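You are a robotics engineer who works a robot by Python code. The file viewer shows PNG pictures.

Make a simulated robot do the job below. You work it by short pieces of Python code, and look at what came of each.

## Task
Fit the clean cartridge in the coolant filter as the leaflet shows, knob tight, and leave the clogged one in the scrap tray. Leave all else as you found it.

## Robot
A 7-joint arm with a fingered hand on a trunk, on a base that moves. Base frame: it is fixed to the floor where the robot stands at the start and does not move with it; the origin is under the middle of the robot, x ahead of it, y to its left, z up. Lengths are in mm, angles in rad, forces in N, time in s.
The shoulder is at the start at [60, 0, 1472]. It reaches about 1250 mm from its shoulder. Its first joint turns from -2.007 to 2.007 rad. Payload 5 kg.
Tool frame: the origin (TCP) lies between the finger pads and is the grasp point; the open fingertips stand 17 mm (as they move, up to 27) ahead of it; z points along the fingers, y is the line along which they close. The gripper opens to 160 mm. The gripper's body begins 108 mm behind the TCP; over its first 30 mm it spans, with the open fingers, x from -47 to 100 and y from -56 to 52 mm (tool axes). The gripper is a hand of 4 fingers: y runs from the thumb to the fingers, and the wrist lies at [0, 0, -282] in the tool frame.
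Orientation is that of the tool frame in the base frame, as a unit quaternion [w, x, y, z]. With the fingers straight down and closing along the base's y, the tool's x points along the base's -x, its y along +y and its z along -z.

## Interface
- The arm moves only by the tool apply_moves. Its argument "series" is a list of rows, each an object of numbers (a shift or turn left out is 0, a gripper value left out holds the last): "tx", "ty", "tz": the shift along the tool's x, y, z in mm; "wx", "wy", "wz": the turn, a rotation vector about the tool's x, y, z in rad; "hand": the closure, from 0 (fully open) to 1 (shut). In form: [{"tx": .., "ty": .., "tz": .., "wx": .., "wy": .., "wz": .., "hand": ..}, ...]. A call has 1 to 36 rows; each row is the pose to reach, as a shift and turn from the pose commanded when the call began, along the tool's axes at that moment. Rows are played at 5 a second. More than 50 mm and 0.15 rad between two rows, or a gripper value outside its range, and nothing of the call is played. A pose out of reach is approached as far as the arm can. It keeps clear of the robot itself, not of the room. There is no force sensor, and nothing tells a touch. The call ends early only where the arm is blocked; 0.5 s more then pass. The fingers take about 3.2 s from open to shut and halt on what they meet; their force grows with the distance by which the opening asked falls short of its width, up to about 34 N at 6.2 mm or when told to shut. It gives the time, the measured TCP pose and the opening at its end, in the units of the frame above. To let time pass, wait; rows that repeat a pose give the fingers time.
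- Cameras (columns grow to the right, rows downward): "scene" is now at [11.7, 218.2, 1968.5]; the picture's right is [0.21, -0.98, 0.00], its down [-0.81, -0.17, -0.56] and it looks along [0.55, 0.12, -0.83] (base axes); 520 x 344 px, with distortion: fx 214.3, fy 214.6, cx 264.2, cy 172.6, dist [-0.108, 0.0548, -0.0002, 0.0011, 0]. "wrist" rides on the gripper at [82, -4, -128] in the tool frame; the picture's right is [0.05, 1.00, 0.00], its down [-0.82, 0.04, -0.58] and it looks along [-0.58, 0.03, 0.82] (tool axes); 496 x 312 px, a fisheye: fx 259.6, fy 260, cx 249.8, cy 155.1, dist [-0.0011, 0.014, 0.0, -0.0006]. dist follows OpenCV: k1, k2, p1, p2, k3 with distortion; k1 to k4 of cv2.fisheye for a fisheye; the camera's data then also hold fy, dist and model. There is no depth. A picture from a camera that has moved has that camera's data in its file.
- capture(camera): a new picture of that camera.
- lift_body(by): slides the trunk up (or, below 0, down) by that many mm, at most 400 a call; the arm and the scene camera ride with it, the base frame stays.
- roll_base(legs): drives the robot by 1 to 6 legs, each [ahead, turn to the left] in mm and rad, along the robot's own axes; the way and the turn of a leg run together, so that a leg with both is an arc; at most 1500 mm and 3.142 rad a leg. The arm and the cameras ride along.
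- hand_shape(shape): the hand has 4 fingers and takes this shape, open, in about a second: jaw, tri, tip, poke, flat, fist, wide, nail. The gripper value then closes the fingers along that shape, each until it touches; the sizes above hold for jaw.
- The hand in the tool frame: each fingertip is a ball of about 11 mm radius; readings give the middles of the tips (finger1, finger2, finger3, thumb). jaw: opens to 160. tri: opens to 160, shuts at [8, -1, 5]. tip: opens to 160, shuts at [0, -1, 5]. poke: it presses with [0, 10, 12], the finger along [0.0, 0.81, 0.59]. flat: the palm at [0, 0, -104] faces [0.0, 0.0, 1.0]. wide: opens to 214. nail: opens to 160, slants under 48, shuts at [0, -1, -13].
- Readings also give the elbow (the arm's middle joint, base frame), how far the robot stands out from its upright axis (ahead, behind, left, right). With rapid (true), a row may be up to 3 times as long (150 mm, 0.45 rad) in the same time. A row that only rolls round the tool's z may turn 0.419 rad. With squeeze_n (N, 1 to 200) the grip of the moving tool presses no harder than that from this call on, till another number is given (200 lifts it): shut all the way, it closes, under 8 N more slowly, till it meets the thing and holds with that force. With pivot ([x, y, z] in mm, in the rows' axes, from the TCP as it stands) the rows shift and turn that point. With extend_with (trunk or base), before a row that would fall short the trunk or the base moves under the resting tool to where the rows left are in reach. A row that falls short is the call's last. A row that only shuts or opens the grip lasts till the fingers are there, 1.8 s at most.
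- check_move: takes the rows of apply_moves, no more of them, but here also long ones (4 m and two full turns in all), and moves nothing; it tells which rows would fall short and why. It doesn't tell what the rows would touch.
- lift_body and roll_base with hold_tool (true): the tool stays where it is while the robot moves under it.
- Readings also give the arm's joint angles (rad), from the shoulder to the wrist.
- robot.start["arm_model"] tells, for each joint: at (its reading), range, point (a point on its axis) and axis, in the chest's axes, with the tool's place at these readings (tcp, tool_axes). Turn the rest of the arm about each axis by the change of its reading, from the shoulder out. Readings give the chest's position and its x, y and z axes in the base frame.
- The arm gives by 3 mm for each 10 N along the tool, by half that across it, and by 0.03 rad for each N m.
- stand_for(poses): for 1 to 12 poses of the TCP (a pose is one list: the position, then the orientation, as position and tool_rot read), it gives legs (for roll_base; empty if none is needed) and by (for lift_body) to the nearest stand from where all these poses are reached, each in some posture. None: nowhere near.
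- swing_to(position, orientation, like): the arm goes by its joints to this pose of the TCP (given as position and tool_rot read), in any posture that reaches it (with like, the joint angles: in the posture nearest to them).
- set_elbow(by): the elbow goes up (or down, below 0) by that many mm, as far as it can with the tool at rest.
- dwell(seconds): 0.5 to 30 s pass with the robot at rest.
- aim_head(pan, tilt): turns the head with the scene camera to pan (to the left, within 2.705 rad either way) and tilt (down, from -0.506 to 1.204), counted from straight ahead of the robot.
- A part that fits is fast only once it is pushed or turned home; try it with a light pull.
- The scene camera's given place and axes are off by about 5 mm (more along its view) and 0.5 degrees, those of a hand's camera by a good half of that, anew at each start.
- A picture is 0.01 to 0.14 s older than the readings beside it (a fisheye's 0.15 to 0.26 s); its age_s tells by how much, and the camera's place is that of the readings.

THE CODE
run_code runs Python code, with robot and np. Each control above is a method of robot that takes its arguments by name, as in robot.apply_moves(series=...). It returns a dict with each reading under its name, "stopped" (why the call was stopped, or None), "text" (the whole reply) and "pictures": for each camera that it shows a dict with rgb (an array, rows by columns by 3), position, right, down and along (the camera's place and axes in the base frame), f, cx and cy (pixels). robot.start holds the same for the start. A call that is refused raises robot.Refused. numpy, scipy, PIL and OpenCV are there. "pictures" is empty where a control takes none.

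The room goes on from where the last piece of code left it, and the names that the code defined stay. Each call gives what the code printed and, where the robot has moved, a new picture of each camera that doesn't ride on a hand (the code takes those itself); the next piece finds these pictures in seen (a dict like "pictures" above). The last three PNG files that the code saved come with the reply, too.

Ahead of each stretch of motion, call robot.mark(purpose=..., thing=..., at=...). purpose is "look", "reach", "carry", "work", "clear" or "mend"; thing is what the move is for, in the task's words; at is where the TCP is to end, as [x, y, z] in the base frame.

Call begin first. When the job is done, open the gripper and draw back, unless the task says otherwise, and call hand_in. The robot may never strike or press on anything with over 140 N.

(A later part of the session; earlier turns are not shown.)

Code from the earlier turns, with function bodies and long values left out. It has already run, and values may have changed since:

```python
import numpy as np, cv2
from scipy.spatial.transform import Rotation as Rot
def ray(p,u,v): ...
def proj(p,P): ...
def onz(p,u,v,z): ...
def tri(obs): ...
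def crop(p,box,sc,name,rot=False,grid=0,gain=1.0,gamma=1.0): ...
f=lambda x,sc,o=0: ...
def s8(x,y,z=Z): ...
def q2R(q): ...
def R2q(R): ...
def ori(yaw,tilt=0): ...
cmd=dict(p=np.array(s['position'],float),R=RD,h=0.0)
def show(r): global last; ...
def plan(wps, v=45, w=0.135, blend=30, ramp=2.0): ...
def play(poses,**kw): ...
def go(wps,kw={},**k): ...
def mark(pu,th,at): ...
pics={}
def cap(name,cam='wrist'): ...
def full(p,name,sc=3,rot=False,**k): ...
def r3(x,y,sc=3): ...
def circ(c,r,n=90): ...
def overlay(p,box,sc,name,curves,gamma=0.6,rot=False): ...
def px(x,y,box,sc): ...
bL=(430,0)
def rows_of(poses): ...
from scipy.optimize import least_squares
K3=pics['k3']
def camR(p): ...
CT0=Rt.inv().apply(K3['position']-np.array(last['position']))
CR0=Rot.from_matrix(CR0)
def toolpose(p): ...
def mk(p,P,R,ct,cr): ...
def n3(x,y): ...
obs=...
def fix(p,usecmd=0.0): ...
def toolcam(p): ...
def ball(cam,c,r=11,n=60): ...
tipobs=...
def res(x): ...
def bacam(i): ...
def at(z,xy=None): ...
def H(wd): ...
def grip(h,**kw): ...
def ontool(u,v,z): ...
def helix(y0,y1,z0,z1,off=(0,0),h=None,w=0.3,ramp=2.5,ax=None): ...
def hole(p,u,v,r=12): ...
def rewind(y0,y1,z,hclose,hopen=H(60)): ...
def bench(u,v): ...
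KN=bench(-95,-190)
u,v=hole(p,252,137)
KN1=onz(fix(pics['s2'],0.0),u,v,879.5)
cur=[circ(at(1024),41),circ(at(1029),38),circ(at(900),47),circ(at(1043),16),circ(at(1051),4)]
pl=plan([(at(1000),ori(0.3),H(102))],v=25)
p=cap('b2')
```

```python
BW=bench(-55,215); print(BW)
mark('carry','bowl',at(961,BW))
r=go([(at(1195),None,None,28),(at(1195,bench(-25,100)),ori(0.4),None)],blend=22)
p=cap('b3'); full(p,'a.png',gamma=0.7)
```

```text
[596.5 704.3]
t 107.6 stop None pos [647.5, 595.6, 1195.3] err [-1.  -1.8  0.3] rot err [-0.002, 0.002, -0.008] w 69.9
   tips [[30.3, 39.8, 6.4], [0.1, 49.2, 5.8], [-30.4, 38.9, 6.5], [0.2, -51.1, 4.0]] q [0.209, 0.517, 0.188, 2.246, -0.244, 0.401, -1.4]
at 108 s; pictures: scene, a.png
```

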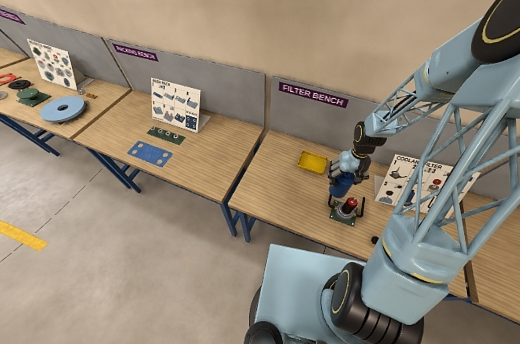

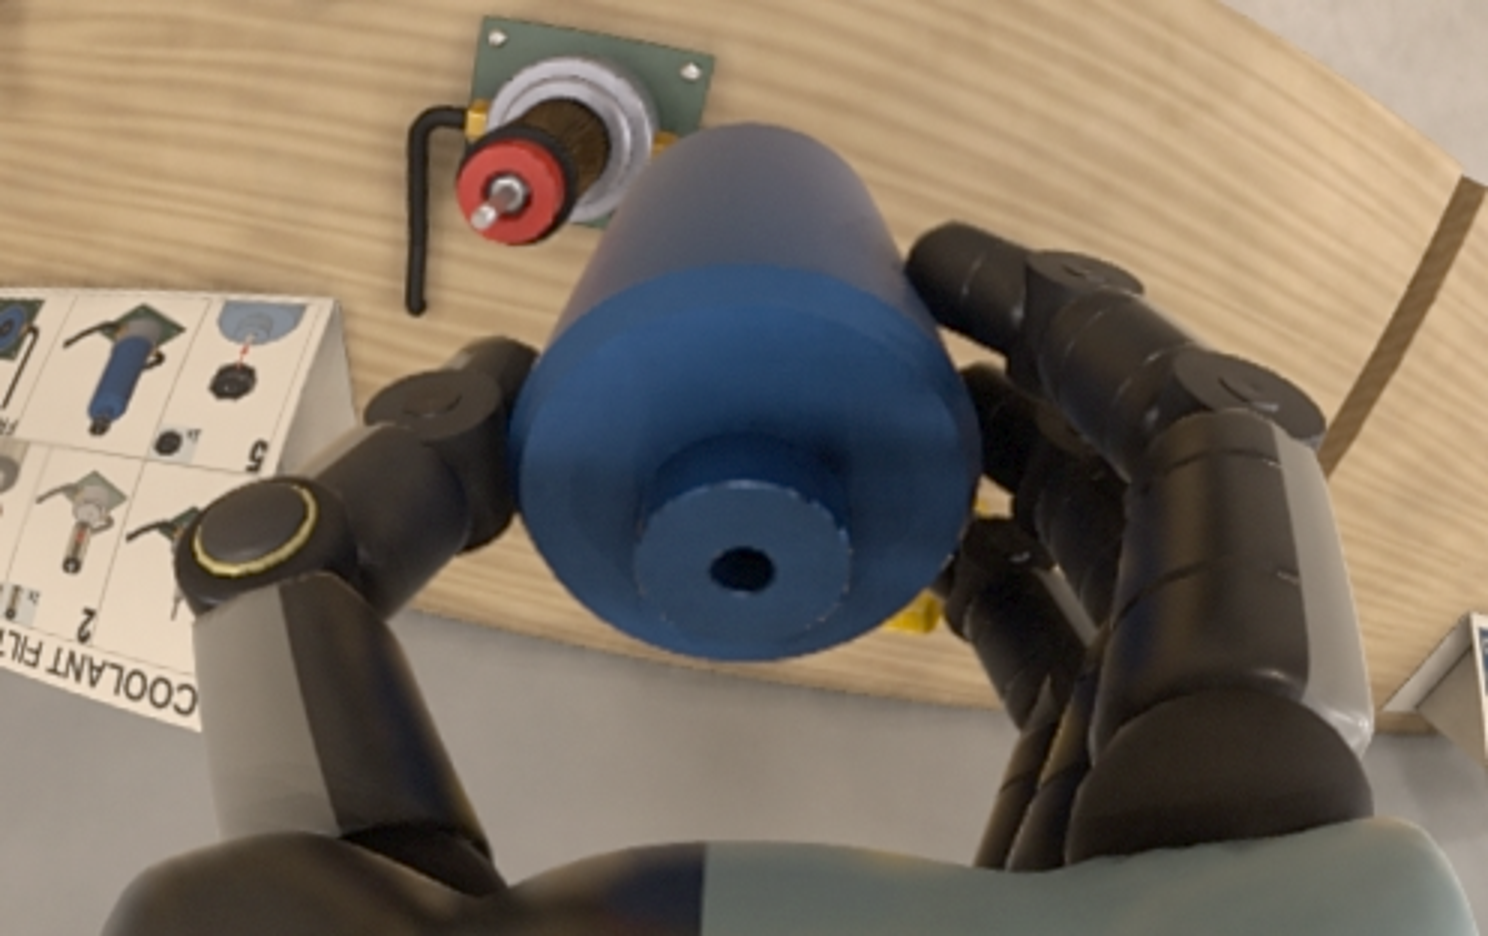

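```python
r=go([(at(1130,bench(-48,190)),ori(0.5),None),(at(1000,BW),ori(0.55),None),(at(972,BW),None,None,20),(at(960,BW),None,None,6)],blend=50,ramp=1.5)
p=cap('b4'); full(p,'a.png',gamma=0.7)
```

```text
t 110.0 stop None pos [597.4, 704.1, 960.1] err [ 0.9 -0.2  0.1] rot err [-0.002, 0.001, -0.005] w 69.9
   tips [[30.3, 39.8, 6.4], [0.1, 49.2, 5.8], [-30.4, 38.9, 6.5], [0.2, -51.1, 4.0]] q [-0.187, 1.009, 0.007, 2.117, -0.353, 0.021, -1.187]
at 110 s; pictures: scene, a.png
```

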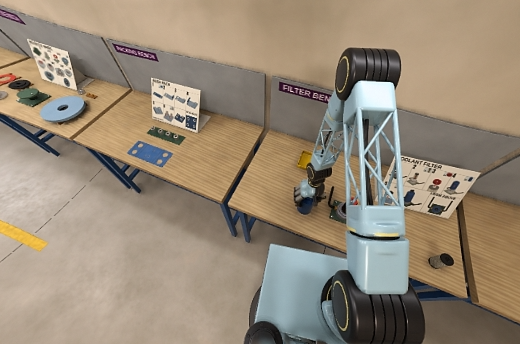

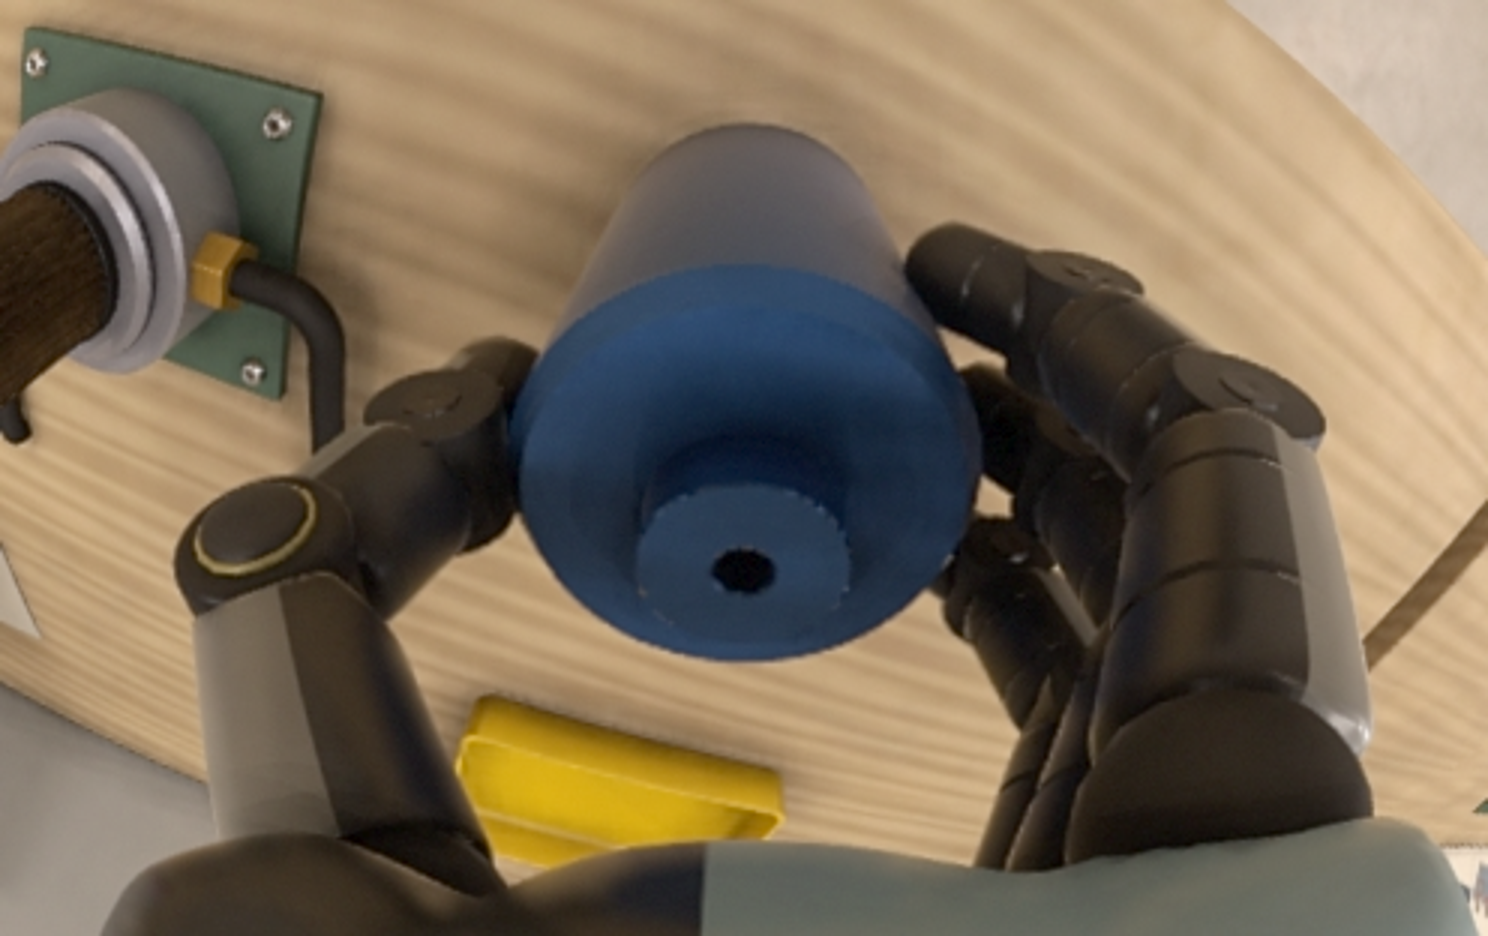

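```python
for n in ['b2','b3','b4']: print(n,np.round(hole(pics[n],247,189,r=16),2).tolist())
B3=fix(pics['b3'],0.5);B4=fix(pics['b4'],0.5)
cur=[circ(at(899),47),circ(at(907),37),circ(at(907),26),circ(at(997),26),circ(at(1012),22),circ(at(1050),4),circ(at(1015),7)]
overlay(B3,(140,10,230,95),12,'a.png',cur,gamma=0.6)
overlay(B4,(0,0,120,150),7,'b.png',cur,gamma=0.6)
```

```text
b2 [247.16, 189.29]
b3 [247.31, 189.5]
b4 [247.57, 190.13]
at 110 s; pictures: a.png, b.png
```

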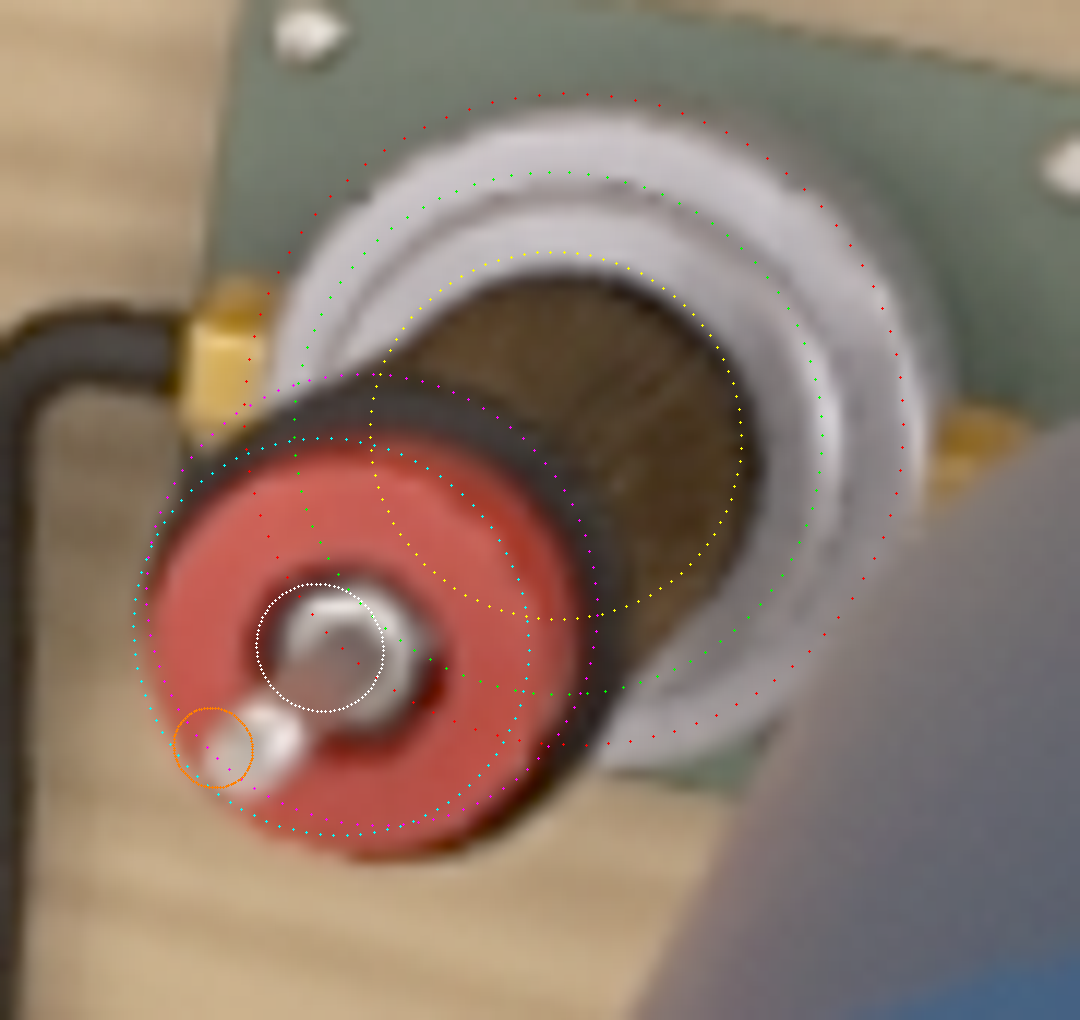

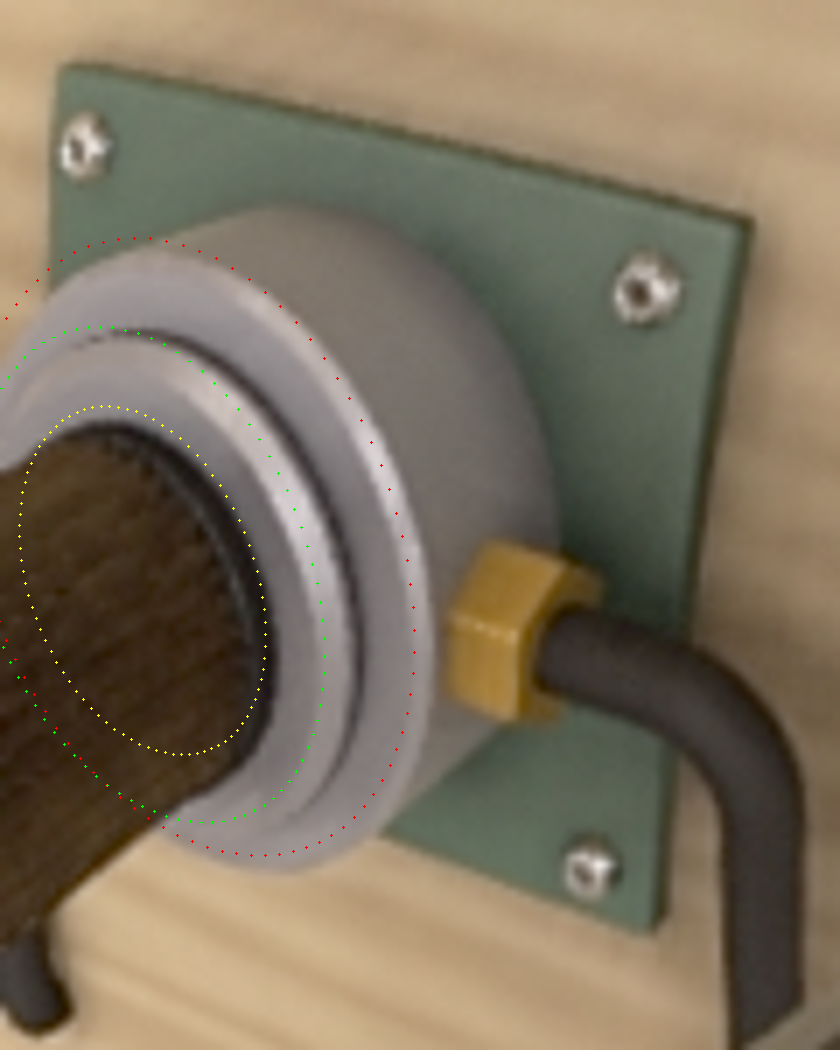

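```python
mark('clear','bowl',at(1060,BW))
r=play([(cmd['p'],cmd['R'],H(104))]+plan([(at(1030,BW),None,H(104),30)],ramp=1.5)[:0])
p=cap('b5')
mark('reach','red ring',at(1010))
r=go([(at(1050,BW),None,H(104),35),(at(1100,bench(-25,110)),ori(0.45),H(90)),(at(1100,bench(0,5)),ori(0.3),H(75)),(at(1060),ori(0.3),H(72),25)],blend=35)
p=cap('r0'); full(p,'a.png',gamma=0.7)
full(pics['b5'],'b.png',sc=2,gamma=0.7)
```

```text
t 111.7 stop None pos [597.0, 703.9, 960.4] err [ 0.5 -0.4  0.4] rot err [-0.002, 0.001, -0.005] w 104.7
   tips [[30.9, 62.1, 7.1], [0.2, 63.2, 7.1], [-30.5, 62.8, 7.2], [-0.1, -65.2, 3.5]] q [-0.188, 1.009, 0.007, 2.119, -0.353, 0.019, -1.187]
t 114.3 stop None pos [693.3, 504.2, 1060.7] err [0.7 0.  0.7] rot err [0.001, -0.006, 0.001] w 72.3
   tips [[30.2, 45.6, 5.2], [0.1, 46.8, 6.3], [-29.8, 46.2, 7.4], [-0.3, -49.2, 3.5]] q [0.314, 0.805, 0.077, 2.157, -0.312, 0.185, -1.445]
at 114 s; pictures: scene, a.png, b.png
```

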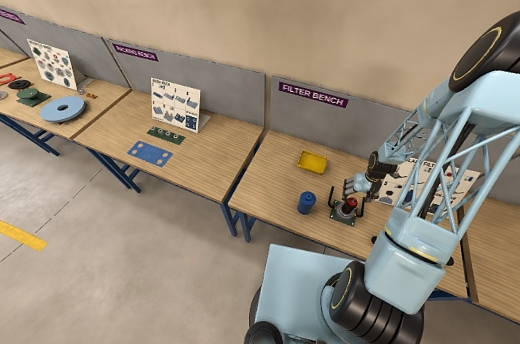

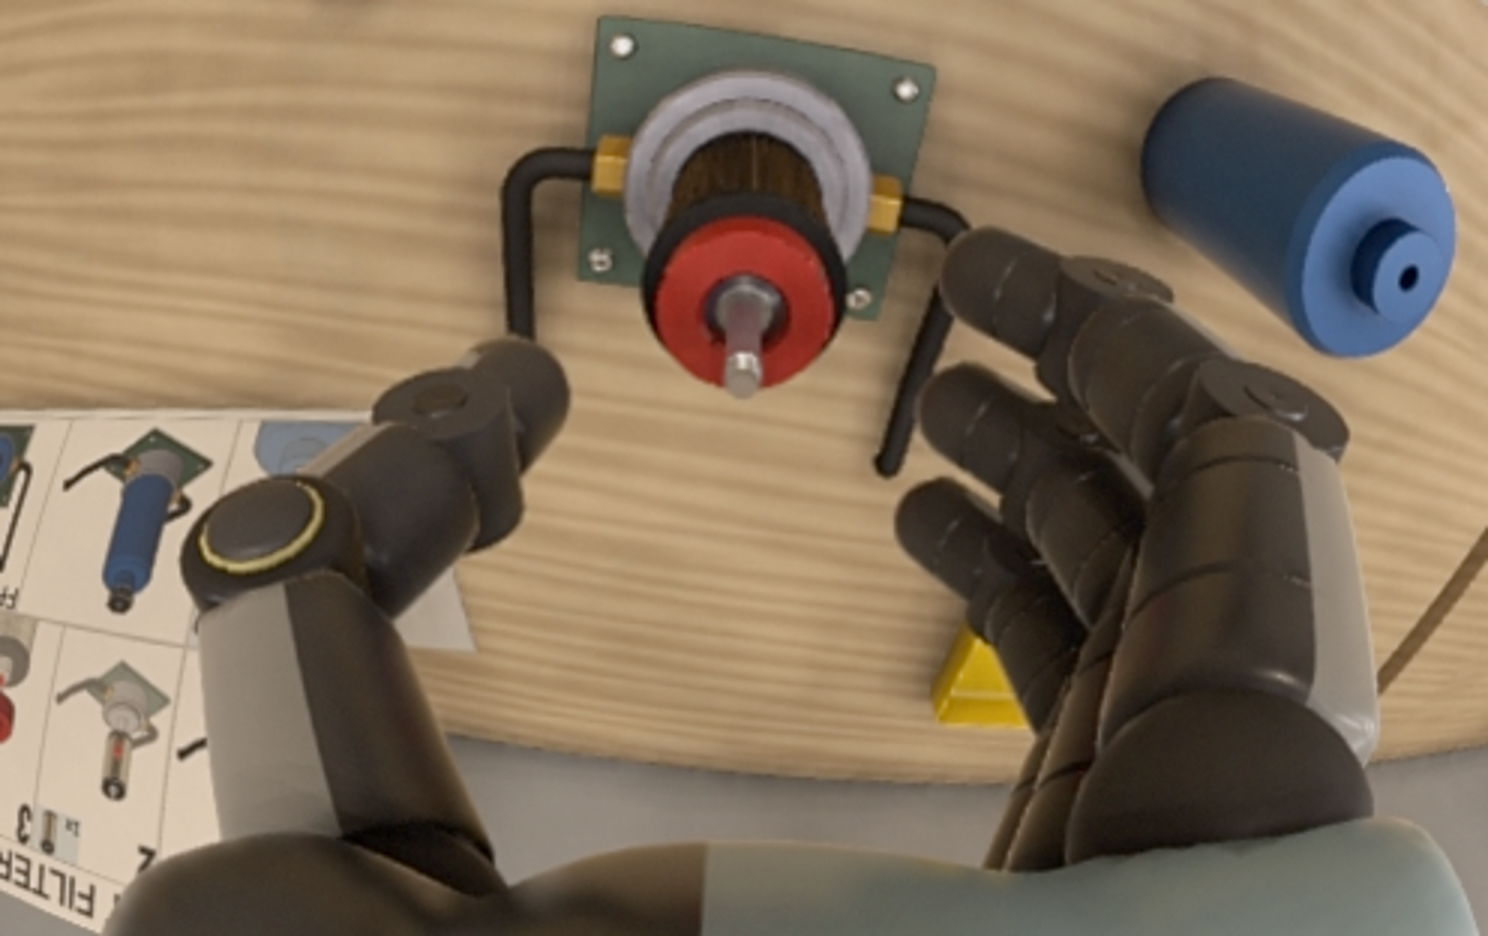

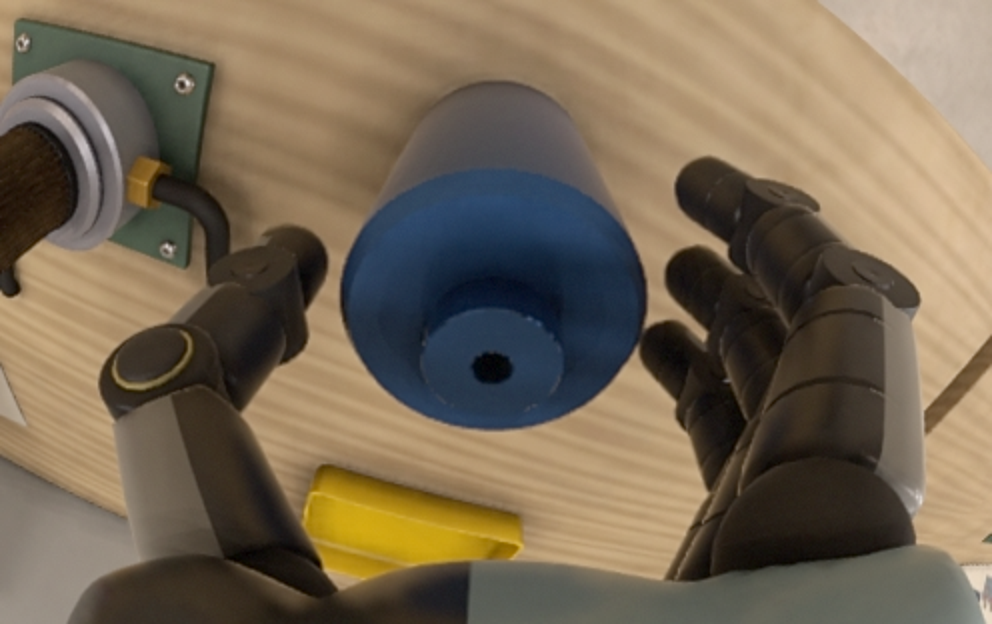

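```python
def screw(p,u,v,r=6):
    a=p['rgb'].astype(float)
    for it in range(3):
        ui,vi=int(round(u)),int(round(v))
        if ui-r<0 or vi-r<0 or ui+r>495 or vi+r>311: return None
        w=a[vi-r:vi+r+1,ui-r:ui+r+1]; yy,xx=np.mgrid[-r:r+1,-r:r+1]; rr=np.hypot(xx+ui-u,yy+vi-v)
        g=(w[...,0]-w[...,1])/(w.sum(2)+30); bg=np.median(g[(rr>r-1.2)&(rr<r+.3)])
        m=np.clip((g-bg)/(0.0-bg+1e-9)*1.6-0.4,0,1)*(rr<r-0.5)
        if m.sum()<3: return None
        u,v=ui+(m*xx).sum()/m.sum(),vi+(m*yy).sum()/m.sum()
    return u,v
obs={'knob':obs['knob'],
 'sFR':obs['sFR']+[('b0',n3(630,49)),('b1',n3(595,67)),('b2',n3(613,57)),('b3',n3(497,37)),('b4',px(84,146,(0,0),7)),('r0',n3(622,46))],
 'sFL':[('leaf',px(418,276,bL,8)),('b0',n3(907,92)),('b1',n3(943,120)),('b2',n3(922,103)),('b3',n3(690,72)),('b4',px(645,290,(0,0),7)),('r0',n3(905,90))],
 'sBL':obs['sBL']+[('b4',px(591,869,(0,0),7)),('r0',n3(859,298)),('g3',px(285,345,(150,20),6))],
 'sBR':obs['sBR']+[('s0',px(1227,346,(160,230),9)),('r0',n3(600,260)),('g3',px(958,147,(150,20),6))],
 'stud':[('b0',px(522,797,(175,10),7)),('b1',n3(740,603)),('b3',px(238,765,(140,10),12)),('r0',n3(742,381))],
 'hR':obs['hR'],'hL':obs['hL'],'lBL':obs['lBL']+[('s0',n3(570,834))]}
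for n in ('sFR','sFL','sBL','sBR'):
    new=[]
    for v,uv in obs[n]:
        q=screw(pics[v],*uv,r=7 if v in('b1','b4','s0') else 6)
        ok=q is not None and np.hypot(q[0]-uv[0],q[1]-uv[1])<1.0
        new.append((v,q if ok else uv))
    obs[n]=new
names=list(obs);views=['leaf','k0','k1','k2','k3','g3','s0','b0','b1','b2','b3','b4','r0'];nv=len(views)
def res(x):
    ct=CT0+x[:3];cr=CR0*Rot.from_rotvec(x[3:6]);out=[x[:3]/2.5,x[3:6]/0.005];cams={}
    for i,v in enumerate(views):
        P,R=toolpose(pics[v]);d=x[6+6*i:12+6*i];cams[v]=mk(pics[v],P+d[:3],Rot.from_rotvec(d[3:])*R,ct,cr)
        out+=[d[:3]/(2 if v in('leaf','k0') else 0.9),d[3:]/0.003]
    X=dict(zip(names,x[6+6*nv:].reshape(-1,3)))
    for n in names:
        for v,uv in obs[n]: out.append((proj(cams[v],X[n])[0]-uv)/(0.3 if n=='knob' else 0.5 if n[0]=='s' else 1.0))
    S=np.array([X[k] for k in('sFR','sFL','sBL','sBR')]); out.append(np.diff(S[:,2])/0.2)
    out+=[((S[0]+S[2])/2-X['stud'])[:2]/0.2,((S[1]+S[3])/2-X['stud'])[:2]/0.2,(X['knob']-X['stud'])[:2]/0.3]
    cam=mk(K3,np.zeros(3),Rot.identity(),ct,cr); out+=[(proj(cam,c)[0]-uv) for c,uv in tipobs]
    return np.concatenate(out)
X0=np.array([tri([(pics[v],*uv) for v,uv in obs[n]])[0] for n in names])
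sol=least_squares(res,np.r_[np.zeros(6+6*nv),X0.ravel()],loss='soft_l1');x=sol.x
sd=np.sqrt(np.diag(np.linalg.inv(sol.jac.T@sol.jac)))
print('cost',sol.cost,len(sol.fun)-len(x),'dct',x[:3],sd[:3],'drot mrad',x[3:6]*1e3)
PT=dict(zip(names,x[6+6*nv:].reshape(-1,3)))
for n,si in zip(names,sd[6+6*nv:].reshape(-1,3)): print(n,PT[n],si)
CT=CT0+x[:3];CR=CR0*Rot.from_rotvec(x[3:6])
BA={v:bacam(i) for i,v in enumerate(views)}
for i,v in enumerate(views):
    P,R=toolpose(pics[v]);d=x[6+6*i:12+6*i]
    print(v,'true-cmd',P+d[:3]-pics[v]['cmd']['p'],(Rot.from_rotvec(d[3:])*R*pics[v]['cmd']['R'].inv()).as_rotvec()*1e3,'true-read',d[:3],d[3:]*1e3)
```

```text
cost 229.79573569237698 84 dct [-0.3  1.4 -2.5] [0.8 0.6 1. ] drot mrad [-0.5 -2.6 -1.3]
knob [ 692.8  504.5 1062.9] [0.5 0.6 1.5]
sFR [657.5 437.9 867.6] [0.6 0.7 1.5]
sFL [634.3 552.  867.6] [0.6 0.7 1.5]
sBL [728.8 571.1 867.7] [0.7 0.7 1.5]
sBR [750.8 456.6 867.7] [0.7 0.7 1.5]
stud [ 692.8  504.4 1048.3] [0.5 0.6 1.3]
hR [848.7 439.7 862.2] [1.8 1.3 3.3]
hL [810.9 625.6 863.4] [1.9 1.9 4.2]
lBL [867.2 377.8 859.7] [1.9 1.4 2.5]
leaf true-cmd [-1.3  0.1  1.6] [-3.3  5.2 -1.2] true-read [-1.7 -0.5 -1.1] [-1.1  1.4  0. ]
k0 true-cmd [0.9 1.5 1.4] [-1.4  0.9  3.2] true-read [ 1.   0.2 -1. ] [-1.  -1.3 -0.4]
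k1 true-cmd [ 1.1 -2.   1.5] [  0.6  -3.3 -10.7] true-read [ 0.5  0.9 -0.2] [ 1.5 -2.9 -0.1]
k2 true-cmd [-0.4  0.5  1. ] [0.5 0.6 1.3] true-read [-0.4 -0.9  0.3] [2.6 1.  2.2]
k3 true-cmd [-0.6  1.   0.5] [ 2.8 -0.5 -4.3] true-read [0.3 1.2 0. ] [ 1.4  0.9 -0.4]
g3 true-cmd [ 1.4 -0.2  1. ] [-2.  -8.2  1.9] true-read [0.7 0.  0.1] [ 0.2 -1.4  2.7]
s0 true-cmd [-1.2  2.   0.5] [-0.3  3.5 -2.2] true-read [-0.3  0.1 -0.1] [-0.4 -0.1  0.8]
b0 true-cmd [-0.6 -0.2  0.5] [-1.6  1.1 -0.1] true-read [-0.1 -0.2  0. ] [ 0.2 -0.4 -0.3]
b1 true-cmd [-0.3  0.2 -1. ] [-2.8 -0.3 -1. ] true-read [-0.3 -1.  -0.3] [ 0.2  0.2 -0.5]
b2 true-cmd [-0.5  0.4  0.5] [-2.7  0.1 -2.2] true-read [-0.   0.  -0.5] [ 0.2 -0.1 -1. ]
b3 true-cmd [-1.1 -0.2  1.5] [-4.1  1.4 -7.3] true-read [ 0.  -0.5 -0. ] [-1.4 -1.3  0.3]
b4 true-cmd [0.1 0.8 0.6] [-3.5  1.9 -6.3] true-read [-0.7 -0.4  0.3] [-1.2  0.1 -2.5]
r0 true-cmd [0.7 1.2 2.1] [ 1.5 -1.7  2.6] true-read [0.7 1.4 1.1] [ 1.   2.2 -0.3]
at 114 s; pictures: none, as the robot has not moved
```

```python
obs['sFR'].append(obs['sBR'].pop())
sol=least_squares(res,x,loss='soft_l1');x=sol.x
sd=np.sqrt(np.diag(np.linalg.inv(sol.jac.T@sol.jac)))
print('cost',sol.cost,len(sol.fun)-len(x),'dct',x[:3],sd[:3],'drot mrad',x[3:6]*1e3)
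PT=dict(zip(names,x[6+6*nv:].reshape(-1,3)))
for n,si in zip(names,sd[6+6*nv:].reshape(-1,3)): print(n,PT[n],si)
CT=CT0+x[:3];CR=CR0*Rot.from_rotvec(x[3:6])
BA={v:bacam(i) for i,v in enumerate(views)}
for i,v in enumerate(views):
    P,R=toolpose(pics[v]);d=x[6+6*i:12+6*i]
    print(v,'true-cmd',P+d[:3]-pics[v]['cmd']['p'],(Rot.from_rotvec(d[3:])*R*pics[v]['cmd']['R'].inv()).as_rotvec()*1e3)
A=PT['stud'][:2]
cur=[circ(at(899,A),47),circ(at(907,A),36),circ(at(907,A),26),circ(at(997,A),26),circ(at(1008,A),22.5),circ(at(1048.3,A),3.5),circ(at(1012,A),7.5)]
overlay(BA['b3'],(140,10,230,95),12,'a.png',cur,gamma=0.6)
overlay(BA['b4'],(0,0,120,150),7,'b.png',cur,gamma=0.6)
overlay(BA['r0'],(195,15,305,140),9,'c.png',cur,gamma=0.5)
```

```text
cost 21.27805606334783 84 dct [-0.5  1.6 -2.1] [0.8 0.6 1. ] drot mrad [-0.6 -3.  -0.9]
knob [ 693.1  504.5 1062.7] [0.4 0.5 1.4]
sFR [657.9 437.9 867. ] [0.5 0.6 1.4]
sFL [634.5 552.1 867.1] [0.5 0.6 1.4]
sBL [728.8 571.3 867.1] [0.6 0.6 1.4]
sBR [751.5 456.7 867.2] [0.7 0.7 1.4]
stud [ 693.1  504.5 1047.8] [0.5 0.5 1.2]
hR [849.2 439.7 861.7] [1.8 1.3 3.3]
hL [811.3 625.6 862.8] [1.9 1.9 4.2]
lBL [867.5 377.7 859.3] [1.9 1.4 2.4]
leaf true-cmd [-1.5 -0.2  1.4] [-3.5  5.3 -1. ]
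k0 true-cmd [0.9 1.7 1.4] [-1.2  1.1  3.5]
k1 true-cmd [ 1.2 -1.8  1.5] [  0.8  -3.  -10.4]
k2 true-cmd [-0.   0.7  0.9] [0.4 0.2 1.4]
k3 true-cmd [-0.2  0.9  0.7] [ 2.4 -1.3 -4.1]
g3 true-cmd [0.4 0.1 0.9] [-1.6 -6.2 -1.9]
s0 true-cmd [-1.1  1.8  0.5] [-0.3  3.5 -2.6]
b0 true-cmd [-0.5 -0.2  0.5] [-1.7  1.1  0.1]
b1 true-cmd [-0.3  0.1 -1. ] [-3.  -0.4 -0.8]
b2 true-cmd [-0.5  0.3  0.5] [-2.9  0.1 -2. ]
b3 true-cmd [-1.1 -0.2  1.5] [-4.2  1.4 -7.2]
b4 true-cmd [0.1 0.7 0.5] [-3.6  2.2 -5.7]
r0 true-cmd [0.7 1.1 2.3] [ 1.6 -1.9  3.4]
at 114 s; pictures: a.png, b.png, c.png
```

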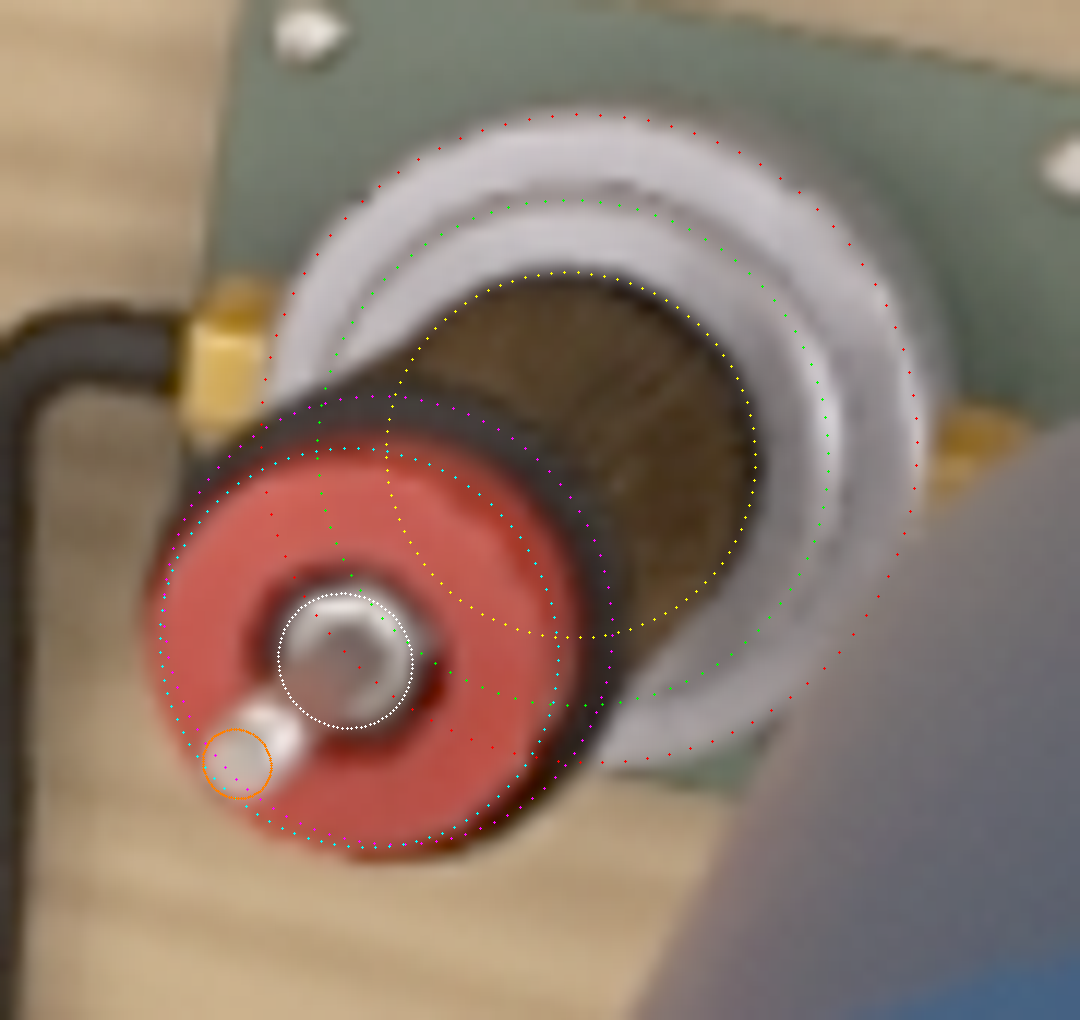

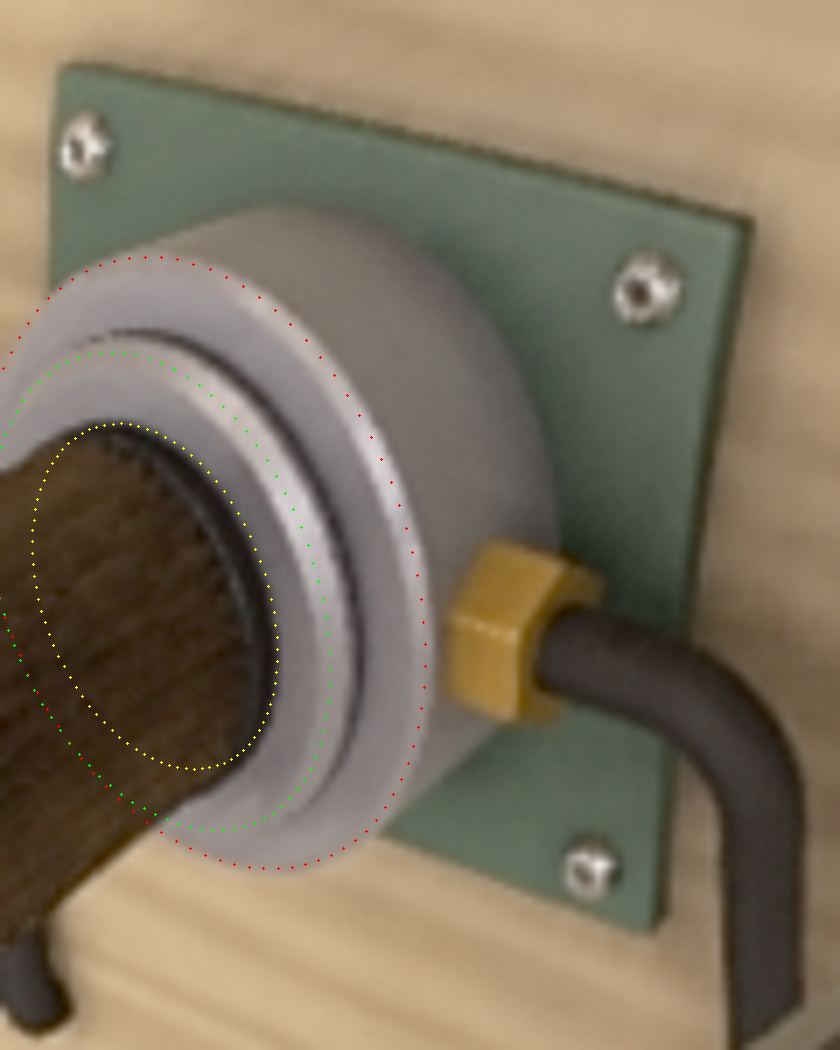

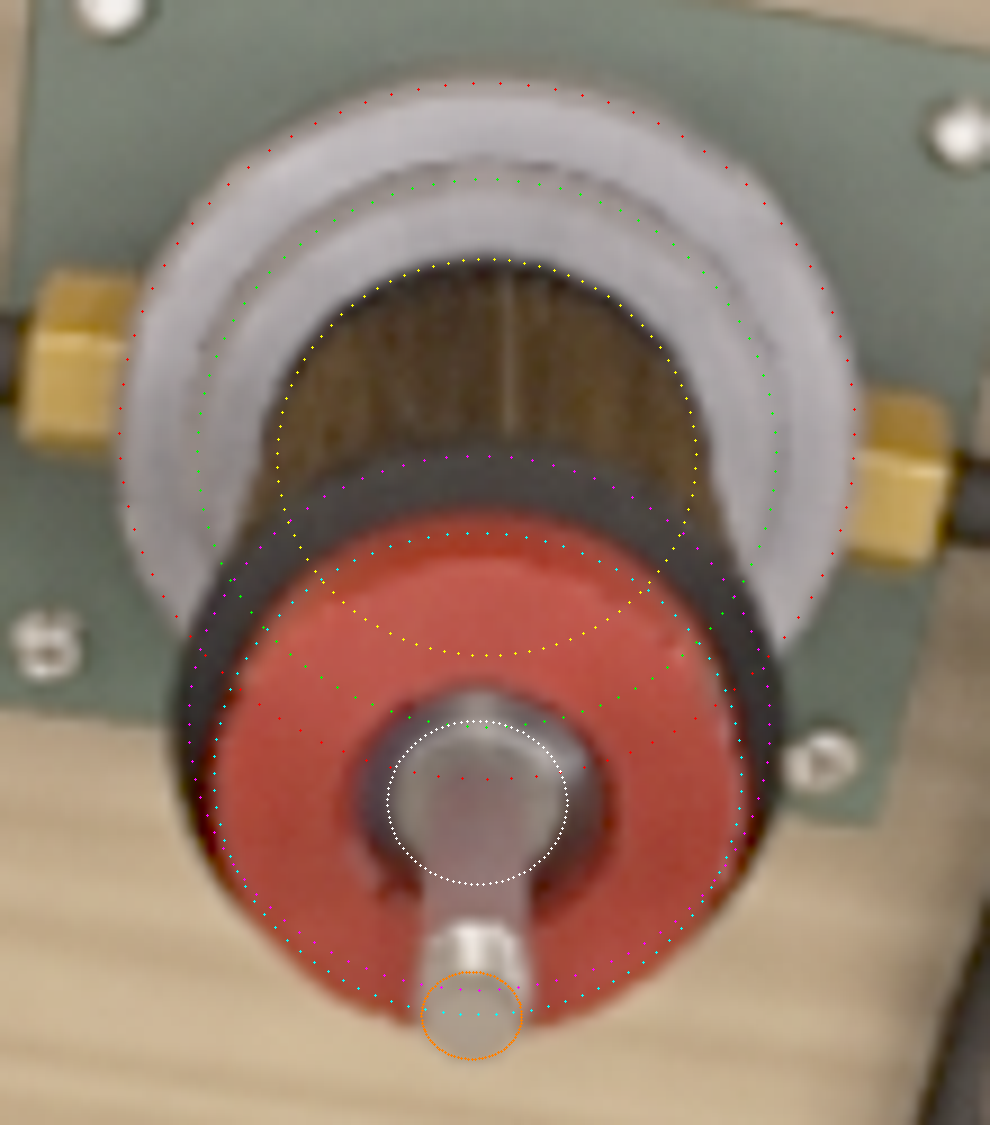

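```python
AX=np.array([693.0,504.2])
mark('reach','red ring',at(1014))
r=robot.hand_shape(shape='tip'); cmd['h']=0.0; show(r)
p=cap('r1'); full(p,'a.png',gamma=0.7)
```

```text
t 115.2 stop None pos [693.2, 504.5, 1060.9] err [0.6 0.3 0.9] rot err [0.001, -0.006, 0.003] w 158.3
   tips [[30.3, 120.9, -10.8], [0.1, 89.3, 5.8], [-29.6, 122.0, -10.9], [0.0, -87.9, 5.8]] q [0.314, 0.805, 0.077, 2.157, -0.312, 0.183, -1.445]
at 115 s; pictures: scene, a.png
```

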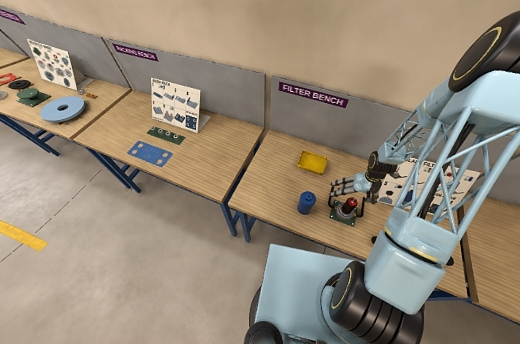

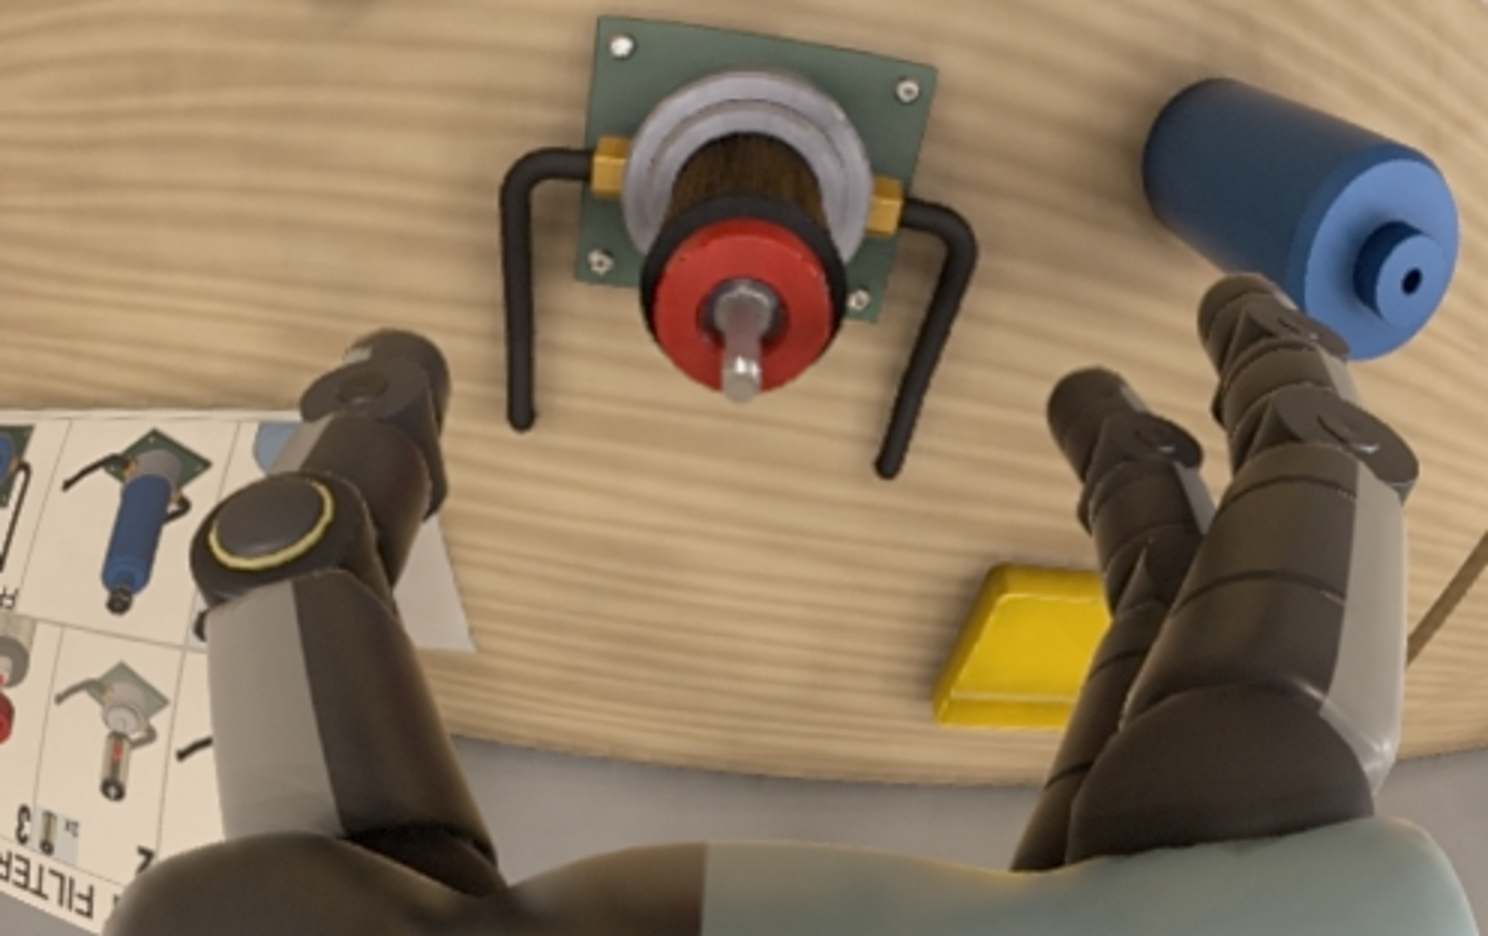

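```python
mark('reach','red ring',at(1013.5))
pl=plan([(at(1013.5),ori(0.3),H(66))],v=6,ramp=1.5)
print(len(pl))
r=play(pl+[(pl[-1][0],pl[-1][1],1.0)],squeeze_n=14)
p=cap('r2'); crop(p,(150,40,350,220),6,'a.png',gamma=0.5)
```

```text
10
t 119.1 stop None pos [692.8, 506.0, 1014.6] err [-0.2  1.8  1.1] rot err [0.001, -0.006, 0.003] w 42.8
   tips [[29.5, 122.1, -12.0], [0.1, 28.8, 6.0], [-29.8, 122.3, -12.6], [0.0, -35.3, 3.7]] q [0.288, 0.901, 0.047, 2.124, -0.323, 0.119, -1.428]
at 119 s; pictures: scene, a.png
```

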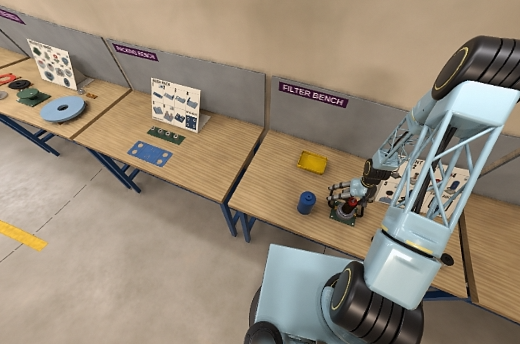

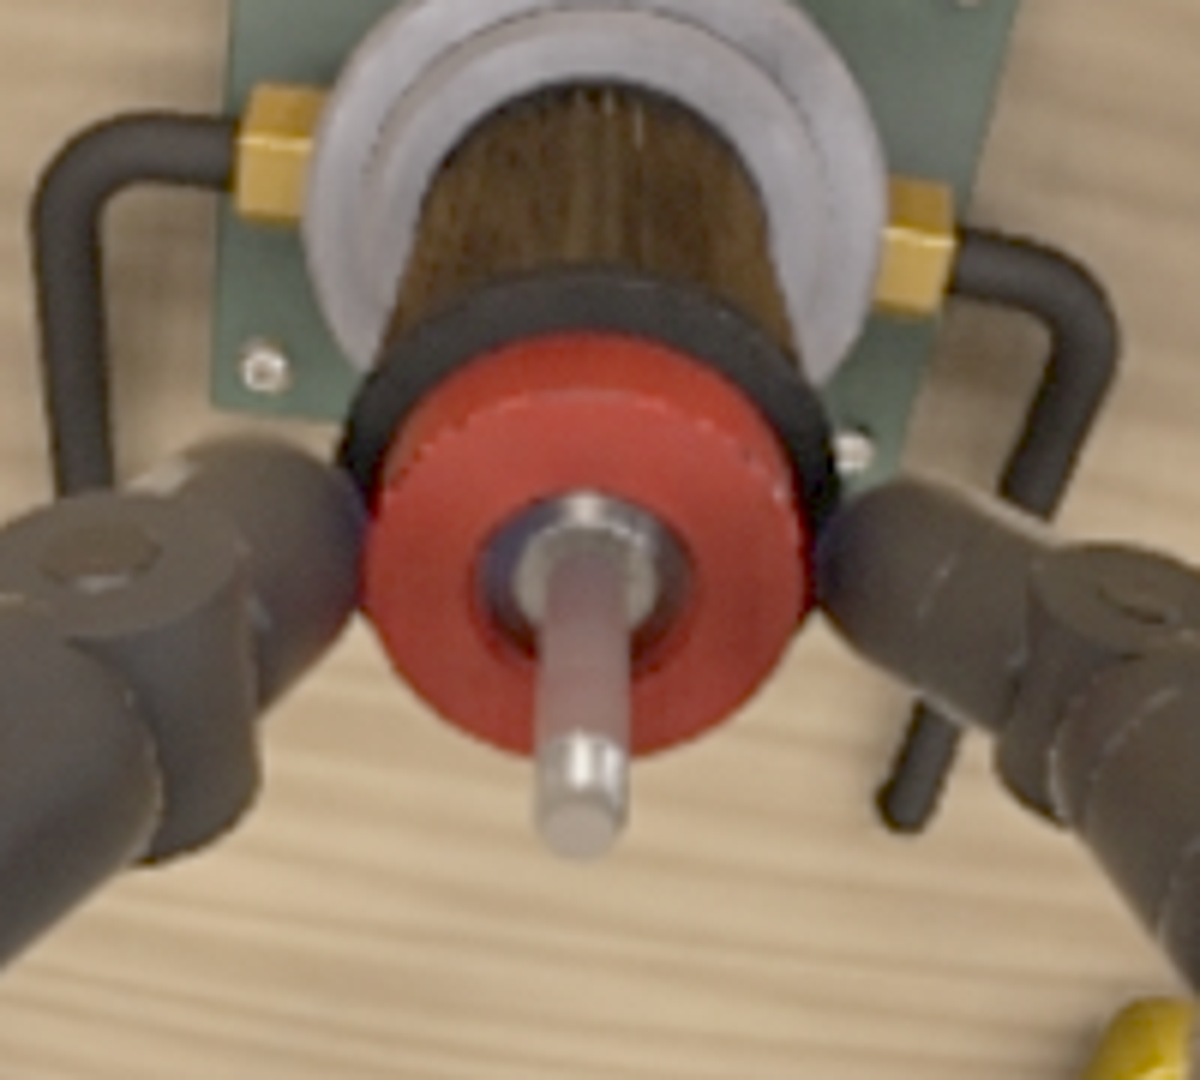

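```python
RG=bench(-10,-270); print(RG)
mark('carry','red ring',at(877,RG))
r=go([(at(1025),None,None,6),(at(1085),None,None,18)],ramp=1.5)
p=cap('r3'); crop(p,(150,40,350,220),6,'a.png',gamma=0.5)
```

```text
[736.1 237.4]
t 121.0 stop None pos [692.4, 503.5, 1086.6] err [-0.6 -0.7  1.6] rot err [-0.001, -0.006, 0.003] w 37.6
   tips [[29.6, 94.8, 4.4], [-0.9, 27.1, 6.1], [-29.5, 95.3, 3.8], [0.0, -32.9, 3.5]] q [0.337, 0.752, 0.101, 2.173, -0.325, 0.223, -1.436]
at 121 s; pictures: scene, a.png
```

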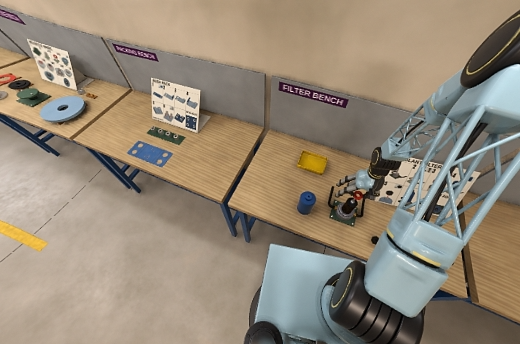

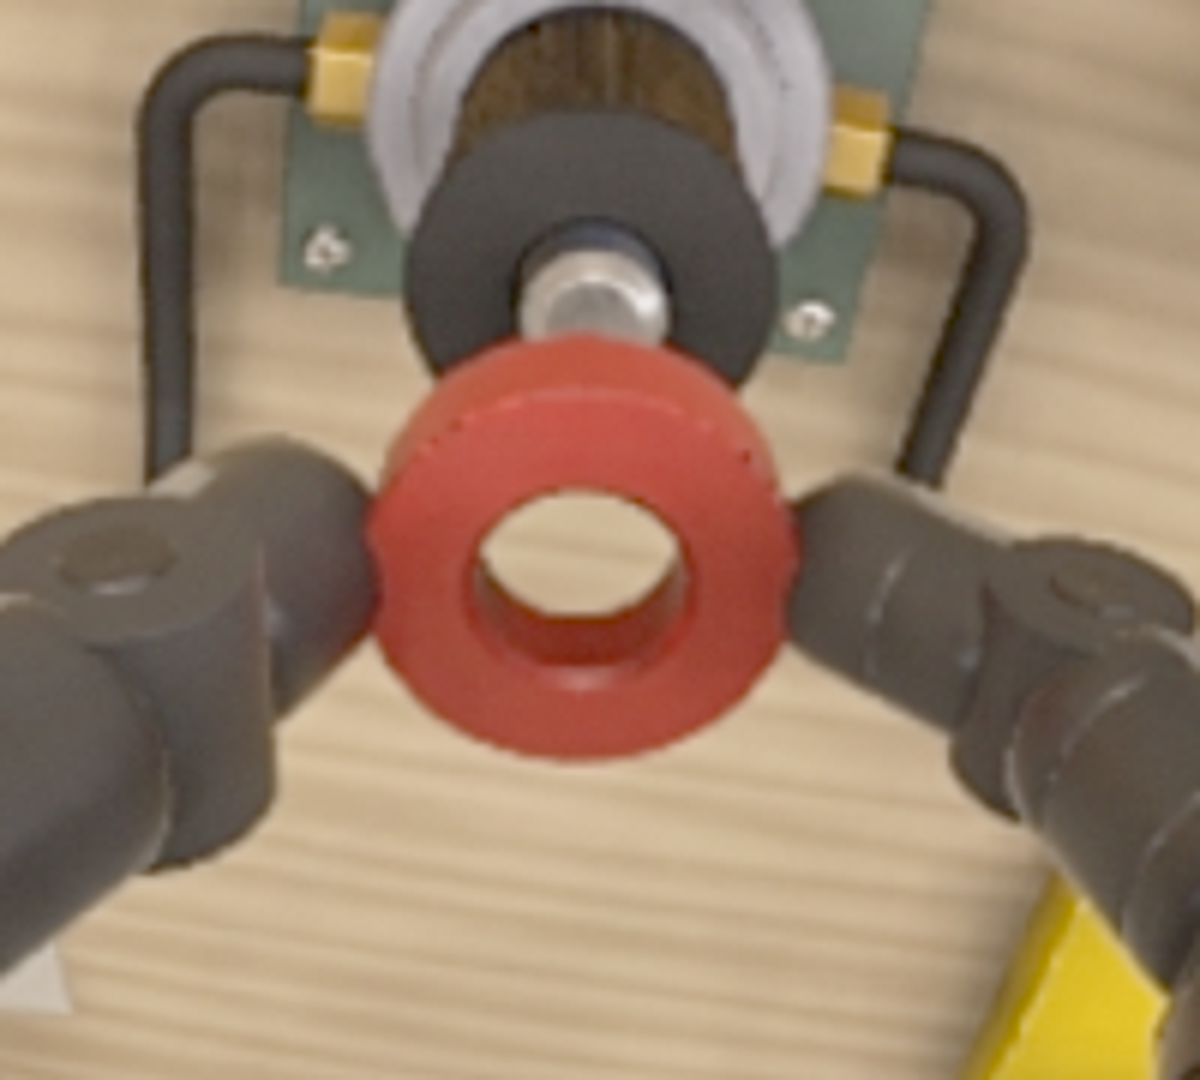

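```python
r=go([(at(1088,bench(-8,-215)),ori(0.2),None),(at(980,RG),None,None),(at(892,RG),None,None,32),(at(875,RG),None,None,7)],blend=50,ramp=1.5)
p=cap('r4'); full(p,'a.png',gamma=0.7)
```

```text
t 124.1 stop None pos [735.2, 237.1, 877.8] err [-0.9 -0.3  2.8] rot err [-0.004, -0.004, 0.0] w 38.0
   tips [[29.5, 95.4, 5.2], [-0.9, 27.1, 6.1], [-29.5, 95.3, 3.8], [0.0, -32.9, 3.5]] q [0.785, 1.208, 0.07, 1.799, -0.482, 0.147, -1.67]
at 124 s; pictures: scene, a.png
```

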